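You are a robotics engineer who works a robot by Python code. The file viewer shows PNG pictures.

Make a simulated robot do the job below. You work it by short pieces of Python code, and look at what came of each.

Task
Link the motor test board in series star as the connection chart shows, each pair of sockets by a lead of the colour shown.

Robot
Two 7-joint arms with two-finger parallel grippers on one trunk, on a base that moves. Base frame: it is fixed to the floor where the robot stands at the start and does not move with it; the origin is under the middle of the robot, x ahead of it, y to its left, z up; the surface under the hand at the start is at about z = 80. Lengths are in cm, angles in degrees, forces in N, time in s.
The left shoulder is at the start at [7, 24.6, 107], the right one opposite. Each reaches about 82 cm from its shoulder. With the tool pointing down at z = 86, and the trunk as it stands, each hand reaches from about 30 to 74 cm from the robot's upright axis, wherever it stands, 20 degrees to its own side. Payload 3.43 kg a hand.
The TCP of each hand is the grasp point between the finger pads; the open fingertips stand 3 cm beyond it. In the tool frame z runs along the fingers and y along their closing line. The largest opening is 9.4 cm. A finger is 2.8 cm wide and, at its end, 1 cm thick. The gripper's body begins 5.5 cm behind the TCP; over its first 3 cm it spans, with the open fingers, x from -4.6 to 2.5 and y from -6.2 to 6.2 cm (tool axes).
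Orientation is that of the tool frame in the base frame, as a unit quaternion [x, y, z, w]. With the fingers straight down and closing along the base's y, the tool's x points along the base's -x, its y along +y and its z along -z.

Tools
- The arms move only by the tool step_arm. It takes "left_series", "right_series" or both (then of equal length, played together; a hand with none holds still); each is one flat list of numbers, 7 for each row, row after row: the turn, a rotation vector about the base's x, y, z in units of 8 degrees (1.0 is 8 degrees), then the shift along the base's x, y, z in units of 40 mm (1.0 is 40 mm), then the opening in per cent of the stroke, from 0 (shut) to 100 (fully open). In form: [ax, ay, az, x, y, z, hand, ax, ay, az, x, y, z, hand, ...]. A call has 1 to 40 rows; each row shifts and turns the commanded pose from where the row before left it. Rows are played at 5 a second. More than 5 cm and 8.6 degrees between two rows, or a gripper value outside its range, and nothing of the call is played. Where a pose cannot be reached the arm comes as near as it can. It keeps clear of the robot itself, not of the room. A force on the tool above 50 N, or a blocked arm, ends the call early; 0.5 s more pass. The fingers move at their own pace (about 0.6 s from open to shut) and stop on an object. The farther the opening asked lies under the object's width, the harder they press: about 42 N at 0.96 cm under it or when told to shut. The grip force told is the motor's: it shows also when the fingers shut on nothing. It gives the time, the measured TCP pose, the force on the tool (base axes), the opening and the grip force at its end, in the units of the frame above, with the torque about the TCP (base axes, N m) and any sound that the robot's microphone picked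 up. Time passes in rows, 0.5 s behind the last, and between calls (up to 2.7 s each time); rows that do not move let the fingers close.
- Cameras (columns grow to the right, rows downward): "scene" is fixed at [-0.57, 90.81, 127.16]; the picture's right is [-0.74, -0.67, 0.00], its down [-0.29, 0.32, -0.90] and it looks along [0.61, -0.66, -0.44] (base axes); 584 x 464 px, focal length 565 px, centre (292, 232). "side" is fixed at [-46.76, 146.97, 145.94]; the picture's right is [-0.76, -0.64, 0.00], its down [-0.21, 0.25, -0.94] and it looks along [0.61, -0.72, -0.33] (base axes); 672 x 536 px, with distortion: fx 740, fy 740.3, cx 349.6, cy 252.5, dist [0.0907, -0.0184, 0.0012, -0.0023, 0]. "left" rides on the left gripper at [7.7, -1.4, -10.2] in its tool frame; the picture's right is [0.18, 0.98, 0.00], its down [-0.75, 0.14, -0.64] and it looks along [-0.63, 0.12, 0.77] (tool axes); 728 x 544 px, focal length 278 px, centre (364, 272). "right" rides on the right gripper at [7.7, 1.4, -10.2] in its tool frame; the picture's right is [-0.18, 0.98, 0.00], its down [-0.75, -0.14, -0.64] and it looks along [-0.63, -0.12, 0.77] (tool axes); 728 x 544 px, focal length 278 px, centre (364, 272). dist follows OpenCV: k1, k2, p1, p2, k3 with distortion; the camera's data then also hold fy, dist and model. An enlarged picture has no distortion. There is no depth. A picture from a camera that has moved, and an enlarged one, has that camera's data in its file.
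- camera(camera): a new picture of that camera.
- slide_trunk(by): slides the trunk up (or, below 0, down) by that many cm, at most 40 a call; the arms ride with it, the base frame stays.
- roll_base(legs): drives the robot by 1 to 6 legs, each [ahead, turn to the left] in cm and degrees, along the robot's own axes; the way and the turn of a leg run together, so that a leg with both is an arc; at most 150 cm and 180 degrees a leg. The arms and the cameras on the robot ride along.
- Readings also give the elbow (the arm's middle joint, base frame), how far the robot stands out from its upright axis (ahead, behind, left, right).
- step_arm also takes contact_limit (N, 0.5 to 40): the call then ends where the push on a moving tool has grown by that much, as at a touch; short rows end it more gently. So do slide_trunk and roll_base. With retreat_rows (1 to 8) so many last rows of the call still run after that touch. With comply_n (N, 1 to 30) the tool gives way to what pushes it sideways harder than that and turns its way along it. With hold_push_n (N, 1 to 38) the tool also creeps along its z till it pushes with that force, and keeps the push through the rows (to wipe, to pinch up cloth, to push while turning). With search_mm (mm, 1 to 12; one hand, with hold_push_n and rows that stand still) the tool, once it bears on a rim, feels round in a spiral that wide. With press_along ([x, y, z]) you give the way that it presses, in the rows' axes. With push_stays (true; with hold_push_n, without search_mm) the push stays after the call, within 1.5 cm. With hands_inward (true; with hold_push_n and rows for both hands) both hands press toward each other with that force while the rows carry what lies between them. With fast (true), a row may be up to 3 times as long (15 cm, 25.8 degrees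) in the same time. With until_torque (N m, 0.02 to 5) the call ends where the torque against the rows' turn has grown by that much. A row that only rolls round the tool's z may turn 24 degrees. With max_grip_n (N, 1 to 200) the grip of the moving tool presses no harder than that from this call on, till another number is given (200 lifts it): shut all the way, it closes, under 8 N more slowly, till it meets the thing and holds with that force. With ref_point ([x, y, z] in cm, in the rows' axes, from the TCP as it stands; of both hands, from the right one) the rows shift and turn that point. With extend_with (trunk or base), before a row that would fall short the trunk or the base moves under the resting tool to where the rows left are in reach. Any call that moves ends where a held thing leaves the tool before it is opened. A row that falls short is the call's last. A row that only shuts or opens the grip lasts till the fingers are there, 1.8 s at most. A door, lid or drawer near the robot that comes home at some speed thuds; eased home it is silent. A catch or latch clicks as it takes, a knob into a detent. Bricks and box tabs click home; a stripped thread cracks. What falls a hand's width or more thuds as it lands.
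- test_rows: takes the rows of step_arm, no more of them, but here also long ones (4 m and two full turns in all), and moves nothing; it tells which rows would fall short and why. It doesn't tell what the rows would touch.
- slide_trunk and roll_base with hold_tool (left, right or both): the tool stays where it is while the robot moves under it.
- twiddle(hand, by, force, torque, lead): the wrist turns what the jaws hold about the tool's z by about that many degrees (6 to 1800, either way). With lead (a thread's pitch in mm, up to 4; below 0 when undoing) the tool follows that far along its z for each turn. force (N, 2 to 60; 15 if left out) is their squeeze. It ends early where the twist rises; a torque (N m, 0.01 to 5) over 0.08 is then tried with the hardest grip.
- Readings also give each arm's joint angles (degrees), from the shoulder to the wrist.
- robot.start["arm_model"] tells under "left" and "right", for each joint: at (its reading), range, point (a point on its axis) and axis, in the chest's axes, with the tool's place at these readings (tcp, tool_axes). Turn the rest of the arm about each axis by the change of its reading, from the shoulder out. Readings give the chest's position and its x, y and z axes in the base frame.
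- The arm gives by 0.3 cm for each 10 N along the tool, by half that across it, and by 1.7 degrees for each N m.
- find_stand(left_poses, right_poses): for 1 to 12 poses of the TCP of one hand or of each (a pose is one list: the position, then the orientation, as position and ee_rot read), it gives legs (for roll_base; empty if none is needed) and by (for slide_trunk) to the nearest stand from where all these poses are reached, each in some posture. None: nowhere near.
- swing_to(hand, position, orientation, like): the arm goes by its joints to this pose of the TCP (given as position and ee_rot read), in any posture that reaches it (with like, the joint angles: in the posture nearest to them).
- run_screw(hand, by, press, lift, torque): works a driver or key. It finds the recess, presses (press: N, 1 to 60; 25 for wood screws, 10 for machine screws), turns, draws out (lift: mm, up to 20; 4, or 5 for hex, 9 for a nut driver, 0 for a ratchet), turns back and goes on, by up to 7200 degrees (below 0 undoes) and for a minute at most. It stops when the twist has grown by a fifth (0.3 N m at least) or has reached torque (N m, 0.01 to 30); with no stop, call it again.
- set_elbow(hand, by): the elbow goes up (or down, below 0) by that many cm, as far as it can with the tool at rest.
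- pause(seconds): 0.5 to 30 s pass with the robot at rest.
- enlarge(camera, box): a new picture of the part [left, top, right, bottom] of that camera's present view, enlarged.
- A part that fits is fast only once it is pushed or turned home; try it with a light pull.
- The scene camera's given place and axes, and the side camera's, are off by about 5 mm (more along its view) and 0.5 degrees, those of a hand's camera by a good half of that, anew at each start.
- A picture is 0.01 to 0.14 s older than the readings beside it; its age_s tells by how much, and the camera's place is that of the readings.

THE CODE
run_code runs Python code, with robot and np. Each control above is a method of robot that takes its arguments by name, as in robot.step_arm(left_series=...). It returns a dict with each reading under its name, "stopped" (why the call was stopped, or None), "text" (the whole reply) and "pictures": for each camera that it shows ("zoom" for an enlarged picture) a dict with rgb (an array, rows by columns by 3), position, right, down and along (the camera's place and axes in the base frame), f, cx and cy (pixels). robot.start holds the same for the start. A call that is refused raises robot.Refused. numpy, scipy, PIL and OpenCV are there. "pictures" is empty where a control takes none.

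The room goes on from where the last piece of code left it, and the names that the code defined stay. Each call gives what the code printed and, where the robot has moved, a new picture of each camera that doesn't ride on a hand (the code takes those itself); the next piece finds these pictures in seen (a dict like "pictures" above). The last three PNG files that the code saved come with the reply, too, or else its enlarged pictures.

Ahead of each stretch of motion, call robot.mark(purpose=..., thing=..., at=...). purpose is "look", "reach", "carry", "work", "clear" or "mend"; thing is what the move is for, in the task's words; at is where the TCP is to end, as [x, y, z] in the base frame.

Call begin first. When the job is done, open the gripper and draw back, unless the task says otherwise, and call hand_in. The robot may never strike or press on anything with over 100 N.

Request:
begin()

```text
The code runs in /workdir/runs/start0.
time: 0.0
left_position: [43.52, 33.14, 111.1]
left_ee_rot: [0.0, 1.0, 0.0, 0.0]
left_contact_force: [-0.1, 0.2, -0.7]
left_torque: [-0.01, 0.01, -0.02]
left_width: 9.4
left_finger_force: 0.0
left_joint angles: [169.6, -19.0, -29.0, 101.9, 50.3, -94.2, -3.4]
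left_elbow: [14.62, 16.8, 133.85]
right_position: [53.66, -10.95, 106.65]
right_ee_rot: [0.001, 1.0, 0.0, 0.0]
right_contact_force: [0.0, -0.2, 0.5]
right_torque: [0.01, -0.04, 0.0]
right_width: 9.41
right_finger_force: 0.0
right_joint angles: [135.8, 20.3, 54.6, 79.0, 101.8, 103.9, -169.2]
right_elbow: [27.68, -32.21, 126.02]
trunk travel left (down, up): [-65.0, 19.0]
robot x, y, heading: [0.25, -0.21, 0.3]
stands out: [58.8, 27.2, 39.4, 40.4]
chest position: [-0.05, 0.02, 107.07]
chest axes: [[1.0, 0.0, -0.0001], [0.0, 1.0, 0.0], [0.0001, 0.0, 1.0]]
at 0 s; pictures: scene, side
```

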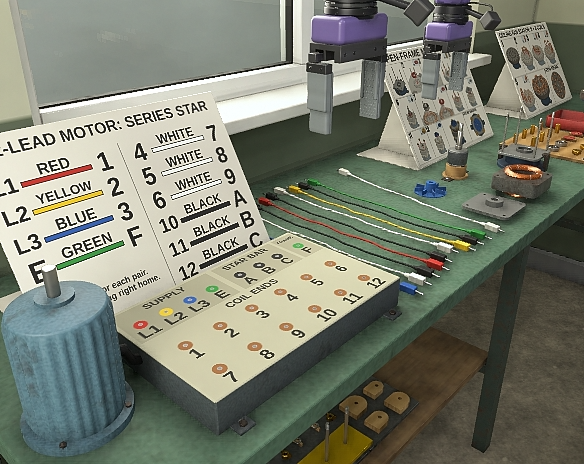

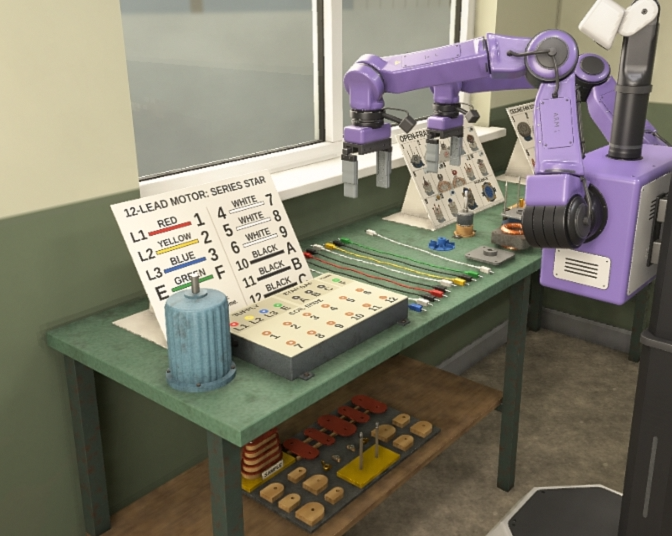

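```python
from PIL import Image
import cv2
print(robot.start.keys())
print({k:(v if k!='rgb' else v.shape) for k,v in robot.start['pictures']['scene'].items()})
def save(p,name): Image.fromarray(p['rgb']).save(name)
L=robot.camera(camera='left')['pictures']['left']; save(L,'L0.png')
R=robot.camera(camera='right')['pictures']['right']; save(R,'R0.png')
z=robot.enlarge(camera='scene',box=[0,80,300,320])['pictures']['zoom']; save(z,'z0.png')
print({k:(v if k!='rgb' else v.shape) for k,v in L.items()})
print({k:(v if k!='rgb' else v.shape) for k,v in z.items()})
print(robot.start['arm_model'])
```

```text
dict_keys(['stopped', 'text', 'time', 'left_position', 'left_ee_rot', 'left_contact_force', 'left_torque', 'left_width', 'left_finger_force', 'left_joint angles', 'left_elbow', 'right_position', 'right_ee_rot', 'right_contact_force', 'right_torque', 'right_width', 'right_finger_force', 'right_joint angles', 'right_elbow', 'trunk travel left (down, up)', 'robot x, y, heading', 'stands out', 'chest position', 'chest axes', 'pictures', 'arm_model'])
{'position': array([ -0.57,  90.81, 127.16]), 'right': array([-0.7383, -0.6745,  0.    ]), 'down': array([-0.2937,  0.3215, -0.9002]), 'along': array([ 0.6071, -0.6646, -0.4355]), 'f': 564.8, 'cx': 292.0, 'cy': 232.0, 'age_s': 0.042, 'rgb': (464, 584, 3)}
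{'position': array([ 35.82,  31.8 , 121.25]), 'right': array([-1.836e-01,  9.830e-01,  3.000e-04]), 'down': array([0.7534, 0.1405, 0.6423]), 'along': array([ 0.6314,  0.1181, -0.7664]), 'f': 278.2, 'cx': 364.0, 'cy': 272.0, 'age_s': 0.029, 'rgb': (544, 728, 3)}
{'position': array([ -0.57,  90.81, 127.16]), 'right': array([-0.7383, -0.6745,  0.    ]), 'down': array([-0.2937,  0.3215, -0.9002]), 'along': array([ 0.6071, -0.6646, -0.4355]), 'f': 1091.9, 'cx': 564.5, 'cy': 293.9, 'age_s': 0.042, 'rgb': (464, 584, 3)}
{'left': {'at': [169.6, -18.96, -28.99, 101.91, 50.27, -94.21, -3.41], 'range': [[-66.0, 170.0], [-23.0, 147.0], [-147.0, 147.0], [2.0, 144.0], [-164.0, 164.0], [-164.0, 164.0], [-172.0, 172.0]], 'point': [[6.99, 17.71, 0.01], [6.99, 24.63, 0.01], [8.47, 21.8, 8.09], [14.56, 16.58, 26.93], [24.53, 21.43, 27.55], [43.51, 33.16, 23.12], [43.51, 33.16, 17.62]], 'axis': [[0.0, -1.0, 0.0], [-0.9836, 0.0, 0.1804], [-0.1706, 0.3249, -0.9302], [-0.4255, 0.8272, 0.367], [-0.8344, -0.5156, 0.1948], [0.0515, -0.8645, 0.5], [-0.0002, -0.0002, 1.0]], 'slides': [False, False, False, False, False, False, False], 'tcp': [43.51, 33.16, 4.12], 'tool_axes': [[-1.0, -0.0001, -0.0002], [-0.0001, 1.0, 0.0002], [0.0002, 0.0002, -1.0]]}, 'right': {'at': [135.78, 20.27, 54.61, 79.02, 101.83, 103.88, -169.16], 'range': [[-66.0, 170.0], [-23.0, 147.0], [-147.0, 147.0], [2.0, 144.0], [-164.0, 164.0], [-164.0, 164.0], [-172.0, 172.0]], 'point': [[6.99, -17.71, 0.01], [6.99, -24.63, 0.01], [12.67, -27.64, 5.85], [27.74, -32.39, 18.88], [37.06, -26.51, 20.2], [53.56, -10.93, 18.62], [53.57, -10.93, 13.12]], 'axis': [[0.0, -1.0, 0.0], [0.7167, 0.0, -0.6974], [0.6542, -0.3465, 0.6723], [-0.4444, 0.5432, 0.7123], [0.7254, 0.6848, -0.0697], [-0.1615, 0.8507, -0.5003], [0.0008, 0.0, -1.0]], 'slides':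 [False, False, False, False, False, False, False], 'tcp': [53.58, -10.93, -0.38], 'tool_axes': [[-1.0, 0.0011, -0.0008], [0.0011, 1.0, 0.0], [0.0008, 0.0, -1.0]]}}
at 0 s; pictures: L0.png, R0.png, z0.png
```

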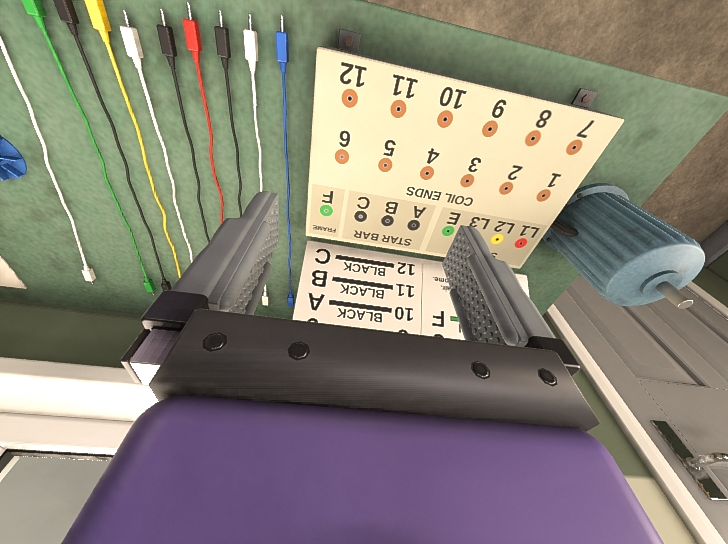

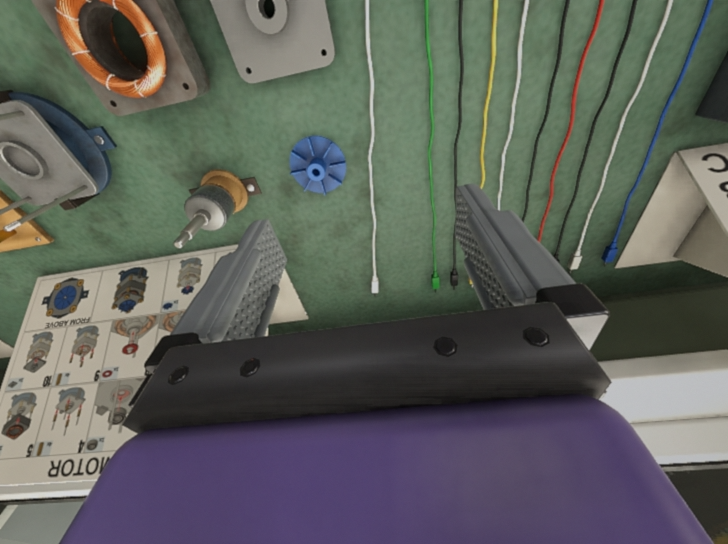

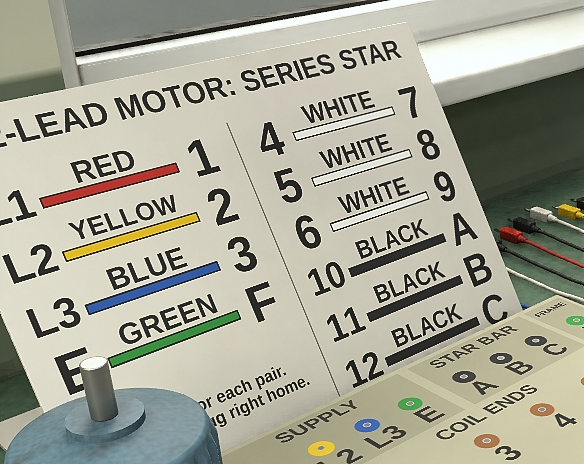

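```python
def zoom(cam,box,name):
    z=robot.enlarge(camera=cam,box=box)['pictures']['zoom']; save(z,name); return z
z1=zoom('left',[110,0,310,150],'z1.png')
z2=zoom('scene',[360,200,510,320],'z2.png')
z3=zoom('side',[100,160,330,340],'z3.png')
```

```text
at 0 s; pictures: z1.png, z2.png, z3.png
```

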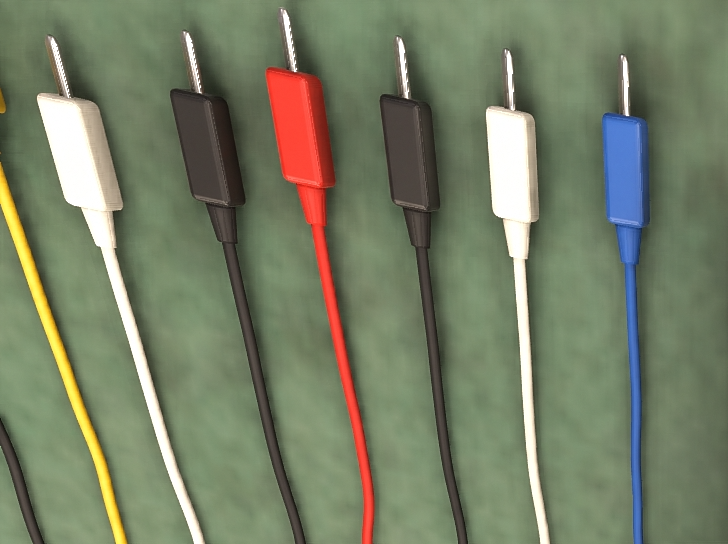

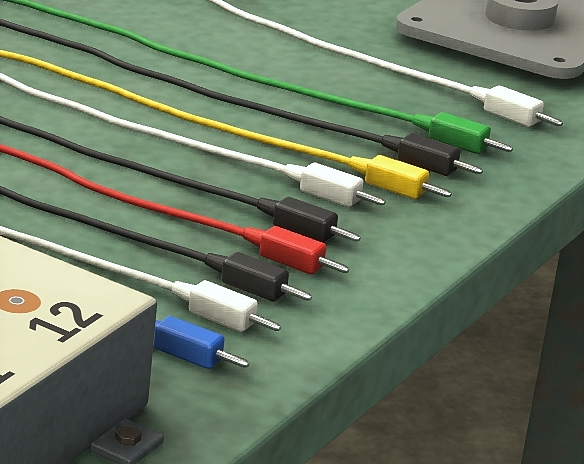

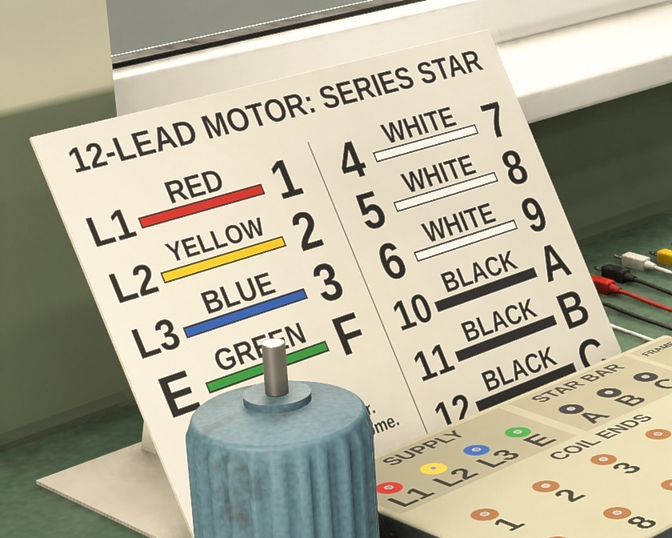

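```python
z4=zoom('left',[290,20,630,275],'z4.png')
z5=zoom('scene',[240,140,380,250],'z5.png')
z6=zoom('right',[350,180,650,330],'z6.png')
```

```text
at 0 s; pictures: z4.png, z5.png, z6.png
```

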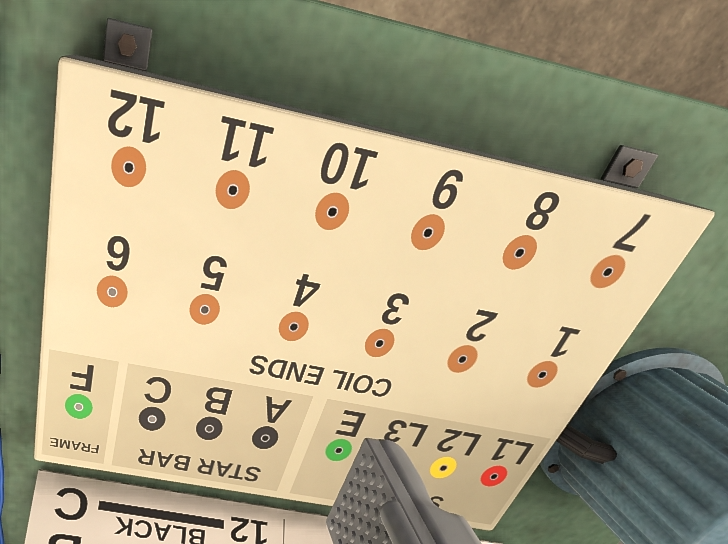

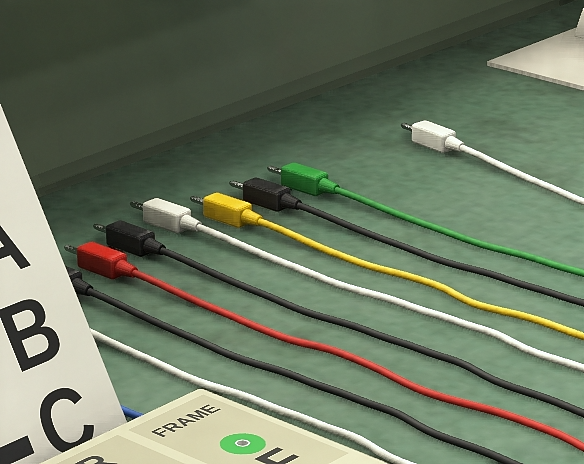

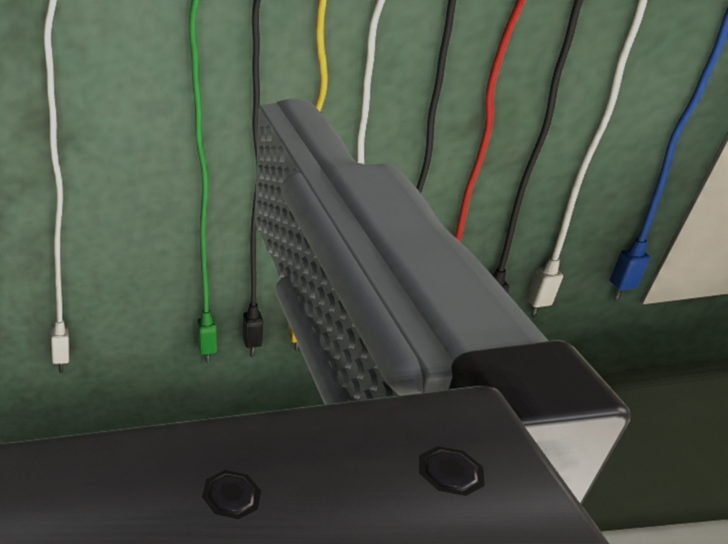

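```python
from scipy.spatial.transform import Rotation as Rot
from scipy.optimize import least_squares
np.set_printoptions(precision=2,suppress=True,linewidth=160)
S=robot.start['pictures']['scene']; SD=robot.start['pictures']['side']
def ray(p,u,v):
    if 'dist' in p and p['dist'] is not None:
        K=np.array([[p['f'],0,p['cx']],[0,p.get('fy',p['f']),p['cy']],[0,0,1]])
        x,y=cv2.undistortPoints(np.array([[[u,v]]],float),K,np.array(p['dist'],float))[0,0]
    else:
        x,y=(u-p['cx'])/p['f'],(v-p['cy'])/p['f']
    d=np.array(p['along'])+x*np.array(p['right'])+y*np.array(p['down'])
    return np.array(p['position'],float),d/np.linalg.norm(d)
def onz(p,u,v,z):
    o,d=ray(p,u,v); return o+d*(z-o[2])/d[2]
def tri(obs):
    A=np.zeros((3,3));b=np.zeros(3);rs=[]
    for p,u,v in obs:
        o,d=ray(p,u,v);M=np.eye(3)-np.outer(d,d);A+=M;b+=M@o;rs.append((o,M))
    X=np.linalg.solve(A,b)
    return X,[round(float(np.linalg.norm(M@(X-o))),2) for o,M in rs]
def proj(p,X):
    d=np.asarray(X,float)-np.array(p['position']);z=d@np.array(p['along'])
    return np.stack([p['cx']+p['f']*(d@np.array(p['right']))/z,p['cy']+p['f']*(d@np.array(p['down']))/z],-1)
lz={'12':(128.5,167),'11':(232.5,190),'10':(332,211.5),'9':(427.5,232.5),'8':(519,252.5),'7':(607.5,271.5),'6':(112,291.5),'5':(204.5,309.5),'4':(293.5,326.5),'3':(379.5,343),'2':(462,359),'1':(542,374.5),'F':(79,406.5),'C':(152,419),'B':(209,428.5),'A':(265,438),'E':(338.5,450),'L2':(443,467.5),'L1':(493.5,476)}
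sc={'12':(366,277.5),'11':(341,293),'10':(315,309),'9':(286.5,327),'8':(255.5,346.5),'7':(221,368),'6':(330,263.5),'5':(306,277),'4':(280,292),'3':(251,308),'2':(220,326),'1':(185,345.5),'F':(298,245),'C':(275,255),'B':(258,264),'A':(238,273.5),'E':(211,288),'L2':(166,312),'L1':(140,325)}
for k in lz: print(k,*tri([(z4,*lz[k]),(S,*sc[k])]))
z7=zoom('scene',[110,220,410,440],'z7.png')
z8=zoom('side',[330,110,410,210],'z8.png')
z9=zoom('scene',[290,0,390,140],'z9.png')
```

```text
12 [40.46 30.81 85.07] [0.73, 0.73]
11 [40.57 36.46 84.99] [0.64, 0.64]
10 [40.58 42.04 85.07] [0.61, 0.61]
9 [40.6 47.6 85.1] [0.6, 0.6]
8 [40.6  53.1  85.17] [0.61, 0.61]
7 [40.59 58.58 85.25] [0.6, 0.6]
6 [46.97 30.89 85.06] [0.58, 0.58]
5 [46.98 36.48 85.12] [0.57, 0.57]
4 [46.97 42.04 85.12] [0.57, 0.57]
3 [46.99 47.6  85.16] [0.54, 0.54]
2 [46.98 53.11 85.16] [0.57, 0.57]
1 [47.01 58.65 85.2 ] [0.55, 0.55]
F [54.6  29.74 85.29] [0.59, 0.59]
C [54.79 34.74 85.28] [0.43, 0.43]
B [54.69 38.65 85.35] [0.49, 0.49]
A [54.77 42.64 85.33] [0.44, 0.44]
E [54.71 47.95 85.3 ] [0.49, 0.49]
L2 [54.68 55.81 85.22] [0.57, 0.57]
L1 [54.73 59.8  85.18] [0.55, 0.55]
at 0 s; pictures: z7.png, z8.png, z9.png
```

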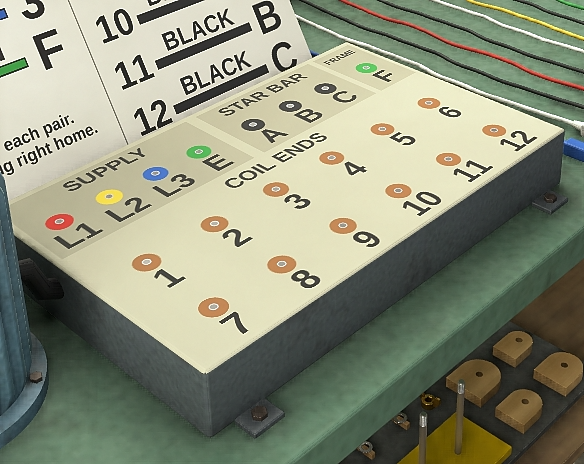

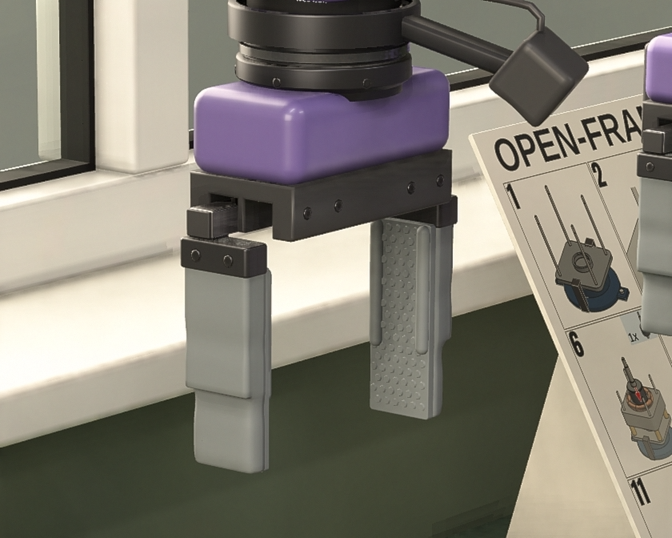

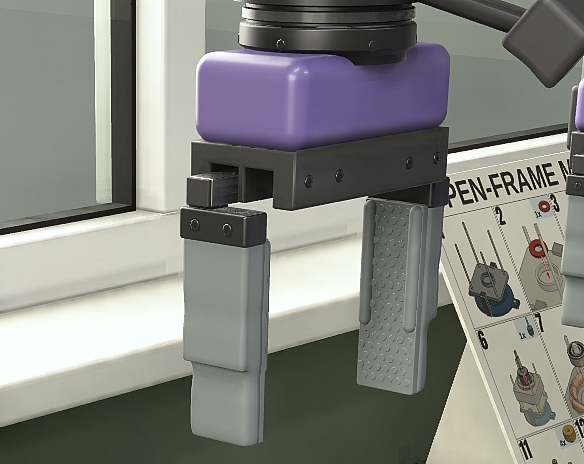

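```python
import os, time
print(os.cpu_count())
za=zoom('left',[210,0,310,75],'za.png')
zb=zoom('left',[60,240,200,345],'zb.png')
zc=zoom('side',[400,80,500,190],'zc.png')
for n,(u,v) in {'blue tip':(624,54),'white':(507,48),'black':(400,36),'red':(283,8),'black2':(186,31),'white2':(50,35)}.items():
    print(n,onz(z1,u,v,80.65))
for n,(u,v) in {'white3':(87,281),'green':(148,293),'black3':(165,292),'white1':(266,305),'blue':(291,306)}.items():
    print(n,onz(L,u,v,80.65))
for n,(u,v) in {'white3':(61,372),'green':(208,362),'black3':(252,356),'white1':(535,316),'blue':(618,300)}.items():
    print(n,onz(z6,u,v,80.65))
```

```text
2
blue tip [35.5  22.77 80.65]
white [36.   19.37 80.65]
black [36.31 16.31 80.65]
red [36.32 13.06 80.65]
black2 [37.35 10.17 80.65]
white2 [38.17  6.22 80.65]
white3 [ 81.46 -14.8   80.65]
green [82.79 -4.07 80.65]
black3 [81.86 -0.6  80.65]
white1 [82.01 19.36 80.65]
blue [81.36 24.56 80.65]
white3 [ 81.68 -14.11  80.65]
green [82.68 -3.21 80.65]
black3 [82.66 -0.01 80.65]
white1 [82.4  19.4  80.65]
blue [81.92 24.59 80.65]
at 0 s; pictures: za.png, zb.png, zc.png
```

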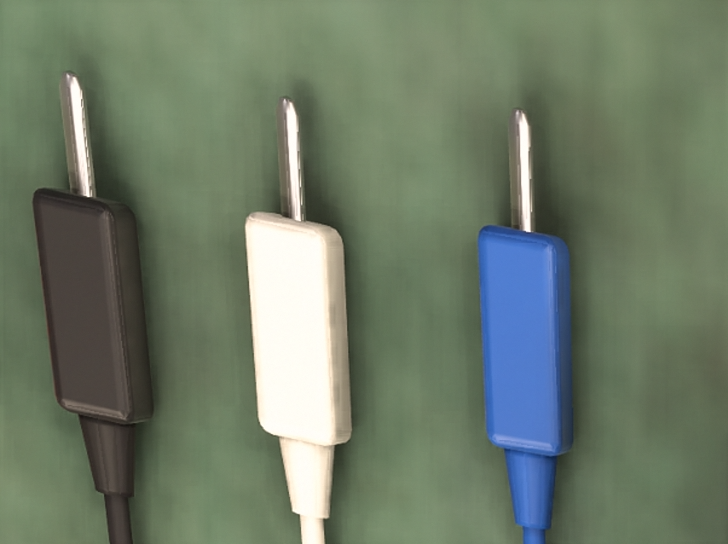

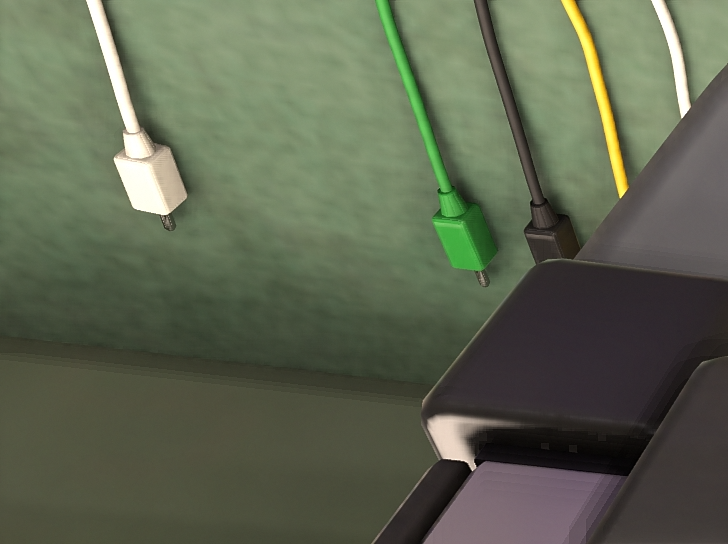

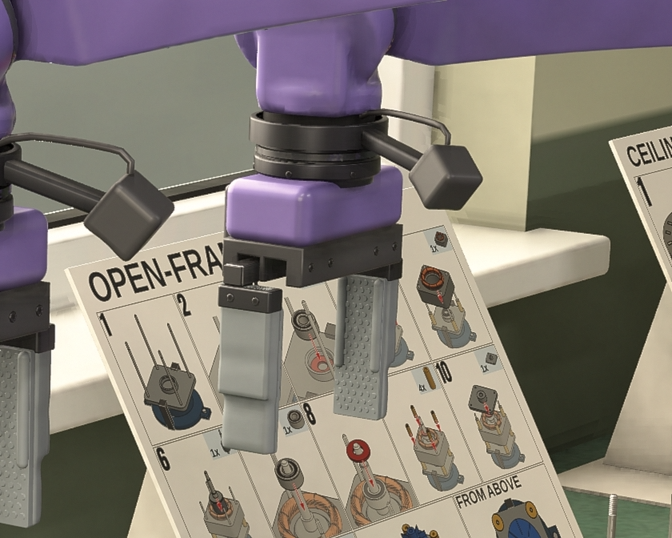

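```python
def P(n,*obs): 
    X,e=tri(obs); print(n,X,e); return X
print('table front edge',onz(S,213,464,80),onz(S,500,262,80),onz(L,728,93,80),onz(L,370,0,80),onz(SD,240,433,80),onz(SD,47,330,80),onz(SD,520,266,80))
print('board',onz(L,317,47,85.1),onz(L,623,119,85.1),onz(L,306,235,85.1),onz(L,521,267,85.1))
P('chart TR',(S,211,91),(z3,492,29)); print('chart TL', onz(z3,29,137,103))
P('motor top',(S,48,268),(z3,273,343),(L,686,304))
print('chart base',onz(R,616,268,80),onz(R,680,151,80),onz(z3,37,483,80))
print('fan',onz(R,317,172,81), 'rotor top',tri([(R,180,245),(S,459,121)]))
print('chart2 base',onz(S,356,153,80),onz(R,309,319,80),onz(S,418,170,80))
print('plate',onz(R,246,82,80.5),onz(R,334,62,80.5))
P('sill end',(zc,608,237),(S,490,56))
print('leg',onz(SD,505,490,0),onz(S,480,451,0))
print('wall',onz(R,400,322,80),onz(z5,200,135,80))
print('base front',onz(SD,620,490,25),onz(SD,560,486,25),onz(SD,510,510,25))
zd=zoom('side',[400,300,672,536],'zd.png')
ze=zoom('side',[330,0,672,320],'ze.png')
```

```text
table front edge [33.97 65.15 80.  ] [30.62  3.39 80.  ] [32.55 77.76 80.  ] [32.59 31.86 80.  ] [32.51 79.81 80.  ] [91.72 79.14 80.  ] [ 35.07 -18.16  80.  ]
board [37.31 27.26 85.1 ] [37.31 62.67 85.1 ] [59.99 27.32 85.1 ] [59.72 62.96 85.1 ]
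chart TR [ 96.04  11.12 101.45] [0.19, 0.19]
chart TL [ 91.8   61.87 103.  ]
motor top [51.54 71.29 99.46] [0.81, 0.62, 0.26]
chart base [83.28 27.22 80.  ] [63.99 27.8  80.  ] [84.3  68.86 80.  ]
fan [ 57.68 -17.8   81.  ] rotor top (array([ 58.13, -30.88,  93.22]), [0.09, 0.09])
chart2 base [ 85.42 -28.92  80.  ] [ 86.22 -28.29  80.  ] [ 65.91 -28.3   80.  ]
plate [ 47.02 -22.6   80.5 ] [ 47.12 -12.81  80.5 ]
sill end [ 75.4  -81.3  101.53] [1.08, 1.08]
leg [ 42.16 -33.59   0.  ] [ 39.54 -33.09  -0.  ]
wall [ 90.55 -10.42  80.  ] [88.85 -5.61 80.  ]
base front [  4.86 -22.09  25.  ] [ 17.02 -13.47  25.  ] [22.22  3.44 25.  ]
at 0 s; pictures: zd.png, ze.png
```

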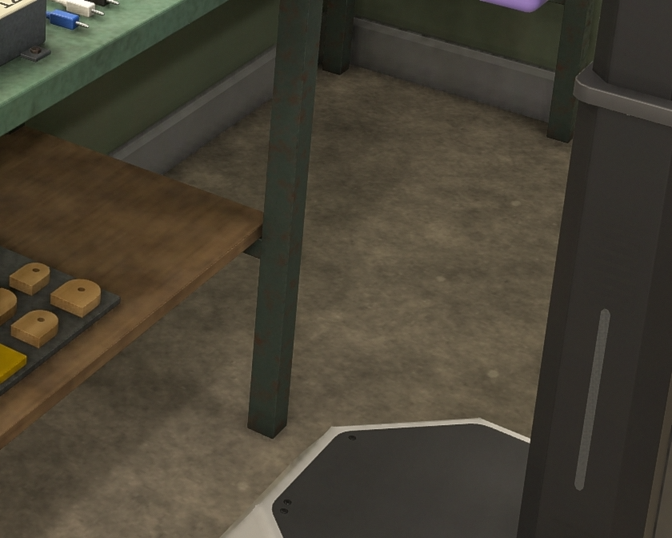

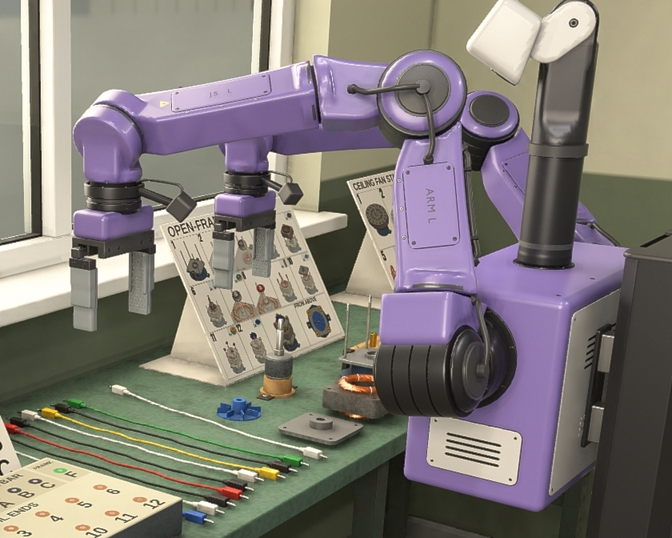

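```python
def ony(p,u,v,y):
    o,d=ray(p,u,v); return o+d*(y-o[1])/d[1]
def onx(p,u,v,x):
    o,d=ray(p,u,v); return o+d*(x-o[0])/d[0]
for y in (12,14,16): print('chest',y,ony(ze,405,478,y),ony(ze,545,512,y),ony(ze,565,283,y))
print('pole',ony(ze,548,260,0),ony(ze,570,10,0),ony(ze,467,45,0))
print('chart TR',ony(S,211,91,27.5),ony(z3,492,29,27.5)); 
c=ony(S,211,91,27.5); print('TL',onz(z3,29,137,c[2]))
print('sill',[onz(S,40,128,z) for z in (98,100,102)],[onz(S,490,58,z) for z in (98,100,102)], [onz(L,120,385,z) for z in (98,100,102)],[onz(R,700,385,z) for z in (98,100,102)])
print('shelf',onx(zd,262,215,40), onx(zd,0,425,38))
print('cam body', tri([(z8,538,75),(z9,548,40)]))
AM=robot.start['arm_model']
class Arm:
    def __init__(s,m):
        s.at=np.radians(m['at']);s.rng=np.radians(m['range']);s.p=np.array(m['point']);a=np.array(m['axis']);s.a=a/np.linalg.norm(a,axis=1)[:,None]
        s.tcp=np.array(m['tcp']);s.R0=Rot.from_matrix(np.array(m['tool_axes']).T).as_matrix()
        s.K=[np.array([[0,-w[2],w[1]],[w[2],0,-w[0]],[-w[1],w[0],0]]) for w in s.a]; s.K2=[k@k for k in s.K]
    def fk(s,q):
        R=np.eye(3);t=np.zeros(3);P=np.zeros((7,3));A=np.zeros((7,3))
        d=q-s.at
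        for i in range(7):
            P[i]=R@s.p[i]+t;A[i]=R@s.a[i]
            Ri=np.eye(3)+np.sin(d[i])*s.K[i]+(1-np.cos(d[i]))*s.K2[i]
            R=R@Ri;t=P[i]-R@s.p[i]
        return R@s.tcp+t,R@s.R0,P,A
    def ik(s,p,Rm,q0,it=60,center=0.0,margin=0.03):
        q=q0.copy();lo=s.rng[:,0]+margin;hi=s.rng[:,1]-margin
        for k in range(it):
            x,R,P,A=s.fk(q)
            E=Rm@R.T; w=np.array([E[2,1]-E[1,2],E[0,2]-E[2,0],E[1,0]-E[0,1]])/2
            sn=np.linalg.norm(w); ang=np.arctan2(sn,(np.trace(E)-1)/2); w=w/(sn+1e-12)*ang
            e=np.r_[(p-x)/20,w]
            n=np.linalg.norm(e)
            if n<2e-4 and (center==0 or k>6): break
            J=np.vstack([np.cross(A,x-P).T/20,A.T])
            if n>0.5: e=e*0.5/n
            W=np.ones(7)
            for rep in range(3):
                Jw=J*W; G=Jw.T@np.linalg.inv(Jw@Jw.T+(1e-4+0.02*min(n,1)**2)*np.eye(6))
                dq=G@e
                if center and k<=5:
                    u=(2*q-lo-hi)/(hi-lo); g=-center*u**5*W; dq=dq+g-G@(Jw@g)
                bad=((q+dq<lo)&(dq<0))|((q+dq>hi)&(dq>0))
                if not (bad&(W>0)).any(): break
                W[bad]=0
            q=np.clip(q+dq,lo,hi)
        return q,n
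ARM={h:Arm(AM[h]) for h in ('left','right')}
for h in ARM:
    x,R_,P_,A_=ARM[h].fk(np.zeros(7)); print(h,x,P_,A_,R_)
    for q4 in (2,20,40,60,90,144):
        q=np.zeros(7);q[3]=np.radians(q4);x,R_,P_,A_=ARM[h].fk(q);print(q4,np.linalg.norm(P_[5]-P_[1]))
```

```text
chest 12 [15.24 12.   89.02] [-2.11 12.   89.29] [ -1.05  12.   115.82]
chest 14 [14.33 14.   89.87] [-2.77 14.   90.13] [ -1.72  14.   116.26]
chest 16 [13.41 16.   90.71] [-3.44 16.   90.97] [ -2.4   16.   116.71]
pole [  5.33   0.   115.57] [  6.31   0.   143.57] [ 17.92   0.   139.53]
chart TR [ 76.24  27.5  106.57] [ 78.76  27.5  106.99]
TL [ 80.28  68.95 106.57]
sill [array([106.52,  45.1 ,  98.  ]), array([ 99.17,  48.23, 100.  ]), array([ 91.83,  51.37, 102.  ])] [array([ 80.32, -93.57,  98.  ]), array([ 74.77, -80.92, 100.  ]), array([ 69.22, -68.27, 102.  ])] [array([86.31,  0.22, 98.  ]), array([ 81.97,   2.94, 100.  ]), array([ 77.63,   5.65, 102.  ])] [array([89.01, 28.08, 98.  ]), array([ 84.41,  24.08, 100.  ]), array([ 79.8 ,  20.08, 102.  ])]
shelf [ 40.  -23.3  39. ] [38.   32.7  40.86]
cam body (array([ 34.43,  32.87, 122.41]), [0.72, 0.72])
left [  7.01  24.62 -81.39] [[  6.99  17.71   0.01]
 [  6.99  24.63   0.01]
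 [  6.99  24.62  -8.68]
 [  4.03  24.63 -28.94]
 [  7.01  24.62 -39.64]
 [  7.01  24.62 -62.39]
 [  7.01  24.62 -67.89]] [[ 0.   -1.    0.  ]
 [ 1.    0.    0.  ]
 [-0.    0.    1.  ]
 [ 0.    1.   -0.  ]
 [-0.    0.    1.  ]
 [-0.   -0.87  0.5 ]
 [-0.    0.    1.  ]] [[-1.  0.  0.]
 [ 0.  1. -0.]
 [-0. -0. -1.]]
2 62.48946683667398
20 62.48337522889116
40 60.68282876317725
60 57.04928409094863
90 48.423559520080836
144 25.293132253484842
right [  6.98 -24.63 -81.38] [[  6.99 -17.71   0.01]
 [  6.99 -24.63   0.01]
 [  6.99 -24.63  -8.67]
 [  4.03 -24.63 -28.94]
 [  6.99 -24.63 -39.63]
 [  6.98 -24.63 -62.38]
 [  6.98 -24.63 -67.88]] [[ 0.   -1.    0.  ]
 [-1.    0.   -0.  ]
 [ 0.   -0.   -1.  ]
 [ 0.    1.    0.  ]
 [-0.   -0.   -1.  ]
 [-0.   -0.87 -0.5 ]
 [ 0.    0.   -1.  ]] [[-1.  0.  0.]
 [ 0.  1.  0.]
 [-0.  0. -1.]]
2 62.48698413421889
20 62.47839449592349
40 60.67519838003457
60 57.03921381349325
90 48.41037622710569
144 25.27648638770229
at 0 s; pictures: none, as the robot has not moved
```

```python
def Rz(d): return Rot.from_euler('z',d,degrees=True).as_matrix()
def toolR(a,t,th):
    a=np.array(a,float);a/=np.linalg.norm(a);t=np.array(t,float);t=t-a*(a@t);t/=np.linalg.norm(t)
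    c,s=np.cos(np.radians(th)),np.sin(np.radians(th))
    z=a*c-t*s;x=a*s+t*c
    return np.stack([x,np.cross(z,x),z],1)
def az(d): return np.array([np.cos(np.radians(d)),np.sin(np.radians(d)),0])
# plug frame: F = centre of the body's front face; TCP from it
def tcp_from_face(F,a,t,th,front=0.35,low=0.5):
    Rm=toolR(a,t,th);c,s=np.cos(np.radians(th)),np.sin(np.radians(th))
    a=np.array(a,float);t=np.array(t,float)
    C1=np.array(F,float)-a*(front+2.8*s)-t*low     # finger corner at tool x=-1.4,z=3
    return C1-Rm@np.array([-1.4,0,3]),Rm
HAND=[((0,0,2),1.6),((0,0,0),1.9),((0,0,-2),2.2),((0,0,-4),2.4)]+[((0,y,z),2.5) for y in(-3.5,0,3.5) for z in(-7,-9.5)]+[((-2.3,0,-8.5),2.3),((0,0,-13),3.6),((0,0,-16),4),((0,0,-19),4.8),((5.5,0,-12.3),1.2),((9.1,0,-11.3),2.3)]
HP=np.array([h[0] for h in HAND],float);HR=np.array([h[1] for h in HAND])
def spheres(h,q,base):
    x,R_,P_,A_=ARM[h].fk(q)
    pts=[P_[2]+(P_[3]-P_[2])*u for u in(0.2,0.55)]+[P_[3]]+[P_[4]+(P_[5]-P_[4])*u for u in(-0.15,0.15,0.45,0.75)]
    r=[4.8,4.8,6.5,4.5,4.3,4.2,4.2]
    c=np.vstack([pts,x+HP@R_.T]);r=np.r_[r,HR]
    return c,c@Rz(base[2]).T+np.array([base[0],base[1],base[3]]),r
def dbox(c,lo,hi):
    d=np.maximum(np.array(lo)-c,c-np.array(hi));return np.linalg.norm(np.maximum(d,0),axis=1)+np.minimum(d.max(1),0)
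def clear_self(c,r):
    d=np.minimum(dbox(c,[-3,-14,-17.5],[14.5,14,9.5]),dbox(c,[2,-4,9],[10,4,40]));d=np.minimum(d,dbox(c,[8,-9,27],[19,9,40]))
    return (d-r).min()
def clear_env(w,r):
    u=np.array([14,0,27.]);u/=np.linalg.norm(u);n=np.array([-u[2],0,u[0]])
    cc=np.stack([(w-[64,0,80])@u,w[:,1],(w-[64,0,80])@n],1)
    d=dbox(cc,[0,27.5,-0.5],[30.5,69.5,0])
    d=np.minimum(d,dbox(w,[82,-200,96],[120,200,100.5]));d=np.minimum(d,89.5-w[:,0])
    d=np.minimum(d,dbox(w,[44,64,80],[59,79,99.5]));d=np.minimum(d,dbox(w,[38,-60,80],[62,-26,94]))
    e=np.minimum(dbox(w,[32.5,-200,70],[90,80,80]),dbox(w,[37.3,27.3,80],[60,63,85.1]))
    e[7:11]=99;e[11:]+=0
    return (np.minimum(d,e)-r).min()
def to_chest(p,Rm,base):
    B=Rz(base[2]);return B.T@(p-np.array([base[0],base[1],base[3]])),B.T@Rm
rng=np.random.default_rng(0)
def margin(h,q): 
    a=ARM[h];m=np.degrees(np.minimum(q-a.rng[:,0],a.rng[:,1]-q));m[3]-=22;return m.min()
def sols(h,p,Rm,base,n=12):
    pc,Rc=to_chest(p,Rm,base);a=ARM[h];out=[]
    if np.linalg.norm(pc-19*Rc[:,2]-a.p[1])>61.5: return out
    for k in range(n):
        q0=rng.uniform(a.rng[:,0],a.rng[:,1])*0.8;q0[0]=rng.uniform(0,2.6);q0[1]=rng.uniform(0,1.3);q0[3]=1.3
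        q,e=a.ik(pc,Rc,q0,it=40,center=0.3)
        if e<1e-3:
            c,w,r=spheres(h,q,base);out.append((min(margin(h,q),3*clear_self(c,r)+5,30),margin(h,q),clear_self(c,r),clear_env(w,r),q))
    out.sort(key=lambda o:-o[0]);return out
t0=time.time()
for z0 in (107,117,124):
  for y in (22,13,3,-11):
    row=[]
    for psi in (0,-15,-30):
        base=(8,20,psi,z0)
        for h,(F,a) in (('left',([38,y,80.65],[-1,0,0])),('right',([70,y,80.65],[1,0,0])),('right',([38,y,80.65],[-1,0,0])),('left',([70,y,80.65],[1,0,0]))):
            s=sols(h,*tcp_from_face(F,a,[0,0,1],45),base,8);row.append('%3d'%s[0][0] if s else '  x')
        row.append('|')
    print(z0,y,*row)
print(time.time()-t0)
```

```text
107 22  28  29  30  23 |  11  17   8   7 |  -3   x   x  -6 |
107 13  26  18  22  27 |  24  27  14  20 |   8   9   6   5 |
107 3   5  10  14   3 |  29  27  30  27 |  25  25   6  22 |
107 -11   x  10  14   x |   x  25  27   x |  21  30  14  25 |
117 22  23  29  20  30 |  20  13   7  16 |   6   x   x   3 |
117 13   8  27  30  25 |  30  25  20  29 |  17   5   3  14 |
117 3   x  19  23   2 |  26  30  10  25 |  30  20  15  30 |
117 -11   x  19  23   x |   x  29  30   x |  18  30  23  18 |
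124 22  30  27  27  30 |  30   9   2  26 |  16   x   x  13 |
124 13  19  30  30  20 |  30  21  18  30 |  27   x   x  24 |
124 3   x  29  30   x |  20  28  18  22 |  30  16   7  30 |
124 -11   x  28  30   x |   x  30  30   x |   x  27  11   x |
17.582944869995117
at 0 s; pictures: none, as the robot has not moved
```

```python
ZB=85.1
SOCK={}
for i in range(6):
    SOCK[str(6-i)]=np.array([47.0,30.9+5.55*i,ZB]);SOCK[str(12-i)]=np.array([40.6,30.9+5.55*i,ZB])
for k,y in dict(F=29.75,C=34.75,B=38.7,A=42.65,E=47.95,L3=51.9,L2=55.85,L1=59.8).items(): SOCK[k]=np.array([54.7,y,ZB])
t0=time.time()
for base0 in ((8,20,115),(4,20,115)):
  for h,k,la in (('left','L1',170),('right','1',225),('left','1',170),('right','L2',215),('left','2',170),('right','L3',225),('right','A',240),('left','7',160),('left','10',160),('right','4',240),('right','C',230),('left','12',160),('right','F',240),('left','E',180)):
    row=[]
    for psi in (0,10,20,30,40,50):
        base=(base0[0],base0[1],psi,base0[2])
        s=sols(h,*tcp_from_face(SOCK[k],[0,0,-1],az(la),45),base,8);row.append('%3d(%4.1f)'%(s[0][0],s[0][3]) if s else '    x    ')
    print(base0,h[0],'%3s'%k,la,*row)
print(time.time()-t0)
```

```text
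(8, 20, 115) l  L1 170  -6(-3.4)   0(-3.4)   8(-3.4)  17(-3.4)  29(-3.4)  30(-3.4)
(8, 20, 115) r   1 225     x       1( 3.2)  10( 3.2)  16( 3.2)  20( 3.2)  10( 3.2)
(8, 20, 115) l   1 170 -19( 1.4) -14( 1.4)  -7( 1.4)   1( 1.4)  10( 1.4)  21( 1.4)
(8, 20, 115) r  L2 215     x       3( 2.7)  13( 2.7)  28( 2.7)  21( 2.7)  11( 2.7)
(8, 20, 115) l   2 170     x     -19( 4.7) -12( 4.7)  -3( 4.7)   5( 4.7)  15( 4.7)
(8, 20, 115) r  L3 225   3( 2.7)  14( 2.7)  25( 2.7)  19( 2.7)   9( 2.7)   0( 2.7)
(8, 20, 115) r   A 240  25( 2.7)  20( 2.7)  10( 2.7)   0( 2.7)  -8( 2.7) -16( 2.7)
(8, 20, 115) l   7 160     x     -18( 5.1) -12( 5.1)  -5( 5.1)   3( 5.1)  13( 5.1)
(8, 20, 115) l  10 160     x         x         x     -18( 6.3)  -9( 6.3)  -1( 6.3)
(8, 20, 115) r   4 240  16( 2.7)   8( 2.7)   0( 2.7)  -8( 2.7) -16( 2.7)     x    
(8, 20, 115) r   C 230  15( 5.2)   5( 5.2)  -3( 5.2) -12( 5.2) -20( 5.2)     x    
(8, 20, 115) l  12 160     x         x         x     -15( 6.3)  -8( 6.3)  -1( 6.3)
(8, 20, 115) r   F 240   9( 6.2)   0( 6.2)  -8( 6.2) -16( 6.2)     x         x    
(8, 20, 115) l   E 180 -18( 2.7) -10( 2.7)  -1( 2.7)   8( 2.7)  18( 2.7)  28( 2.7)
(4, 20, 115) l  L1 170   0(-3.4)   7(-3.4)  16(-3.4)  27(-3.4)  30(-3.4)  30(-3.4)
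(4, 20, 115) r   1 225     x       2( 3.2)   7( 3.2)  25( 3.2)  22( 3.2)  12( 3.2)
(4, 20, 115) l   1 170 -13( 1.4)  -7( 1.4)   0( 1.4)   8( 1.4)  19( 1.4)  28( 1.4)
(4, 20, 115) r  L2 215     x       1( 2.7)  15( 2.7)  29( 2.7)   6( 2.7)  14( 2.7)
(4, 20, 115) l   2 170 -19( 4.7) -12( 4.7)  -4( 4.7)   4( 4.7)  14( 4.7)  25( 4.7)
(4, 20, 115) r  L3 225   2( 2.7)  14( 2.7)  25( 2.7)  24( 2.7)  13( 2.7)   3( 2.7)
(4, 20, 115) r   A 240  24( 2.7)  23( 2.7)  16( 2.7)   6( 2.7)  -3( 2.7) -11( 2.7)
(4, 20, 115) l   7 160 -17( 5.1) -13( 5.1)  -6( 5.1)   1( 5.1)  10( 5.1)  21( 5.1)
(4, 20, 115) l  10 160     x         x     -18( 6.3) -10( 6.3)  -1( 6.3)   6( 6.3)
(4, 20, 115) r   4 240  22( 2.7)  13( 2.7)   4( 2.7)  -4( 2.7) -13( 2.7)     x    
(4, 20, 115) r   C 230  22( 5.2)  12( 5.2)   2( 5.2)  -6( 5.2) -15( 5.2)     x    
(4, 20, 115) l  12 160     x         x     -15( 6.3)  -8( 6.3)   0( 6.3)   6( 6.3)
(4, 20, 115) r   F 240  17( 6.2)   7( 6.2)  -1( 6.2) -10( 6.2) -18( 6.2)     x    
(4, 20, 115) l   E 180 -10( 2.7)  -2( 2.7)   7( 2.7)  17( 2.7)  28( 2.7)  10( 2.7)
19.382672786712646
at 0 s; pictures: none, as the robot has not moved
```

```python
from scipy.ndimage import map_coordinates, gaussian_filter
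r0=robot.camera(camera='left'); print(r0.keys()); print(r0['text'])
print({k:v for k,v in SD.items() if k!='rgb'})
for i in range(3):
    p=robot.camera(camera='left')['pictures']['left']; print(np.round(p['position'],3).tolist(),np.round(p['along'],4).tolist())
def enl(cam,box): return robot.enlarge(camera=cam,box=[int(round(b)) for b in box])['pictures']['zoom']
def rect(p,c,ex,ey,half,res):
    n=int(2*half[0]/res),int(2*half[1]/res)
    X,Y=np.meshgrid((np.arange(n[0])-(n[0]-1)/2)*res,(np.arange(n[1])-(n[1]-1)/2)*res)
    W=np.asarray(c,float)+X[...,None]*np.asarray(ex,float)+Y[...,None]*np.asarray(ey,float)
    uv=proj(p,W).astype(np.float32)-0.5
    return cv2.remap(p['rgb'],uv[...,0],uv[...,1],cv2.INTER_CUBIC)
zf=zoom('left',[120,170,400,400],'zf.png')
zg=zoom('left',[400,190,620,410],'zg.png')
zh=zoom('scene',[290,235,390,315],'zh.png')
print({k:v for k,v in zf.items() if k!='rgb'},zf['rgb'].shape)
```

```text
dict_keys(['stopped', 'text', 'taken', 'pictures'])
taken
{'position': array([-46.76, 146.97, 145.94]), 'right': array([-0.76, -0.64,  0.  ]), 'down': array([-0.21,  0.25, -0.94]), 'along': array([ 0.61, -0.72, -0.33]), 'f': 740.0, 'cx': 349.6, 'cy': 252.5, 'fy': 740.3, 'dist': array([ 0.09, -0.02,  0.  , -0.  ,  0.  ]), 'model': 'radial', 'age_s': 0.026}
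[35.82, 31.8, 121.25] [0.6314, 0.1181, -0.7664]
[35.82, 31.8, 121.25] [0.6314, 0.1181, -0.7664]
[35.82, 31.8, 121.25] [0.6314, 0.1181, -0.7664]
{'position': array([ 35.82,  31.8 , 121.25]), 'right': array([-0.18,  0.98,  0.  ]), 'down': array([0.75, 0.14, 0.64]), 'along': array([ 0.63,  0.12, -0.77]), 'f': 657.9, 'cx': 610.0, 'cy': 241.3, 'age_s': 0.029} (544, 728, 3)
at 0 s; pictures: zf.png, zg.png, zh.png
```

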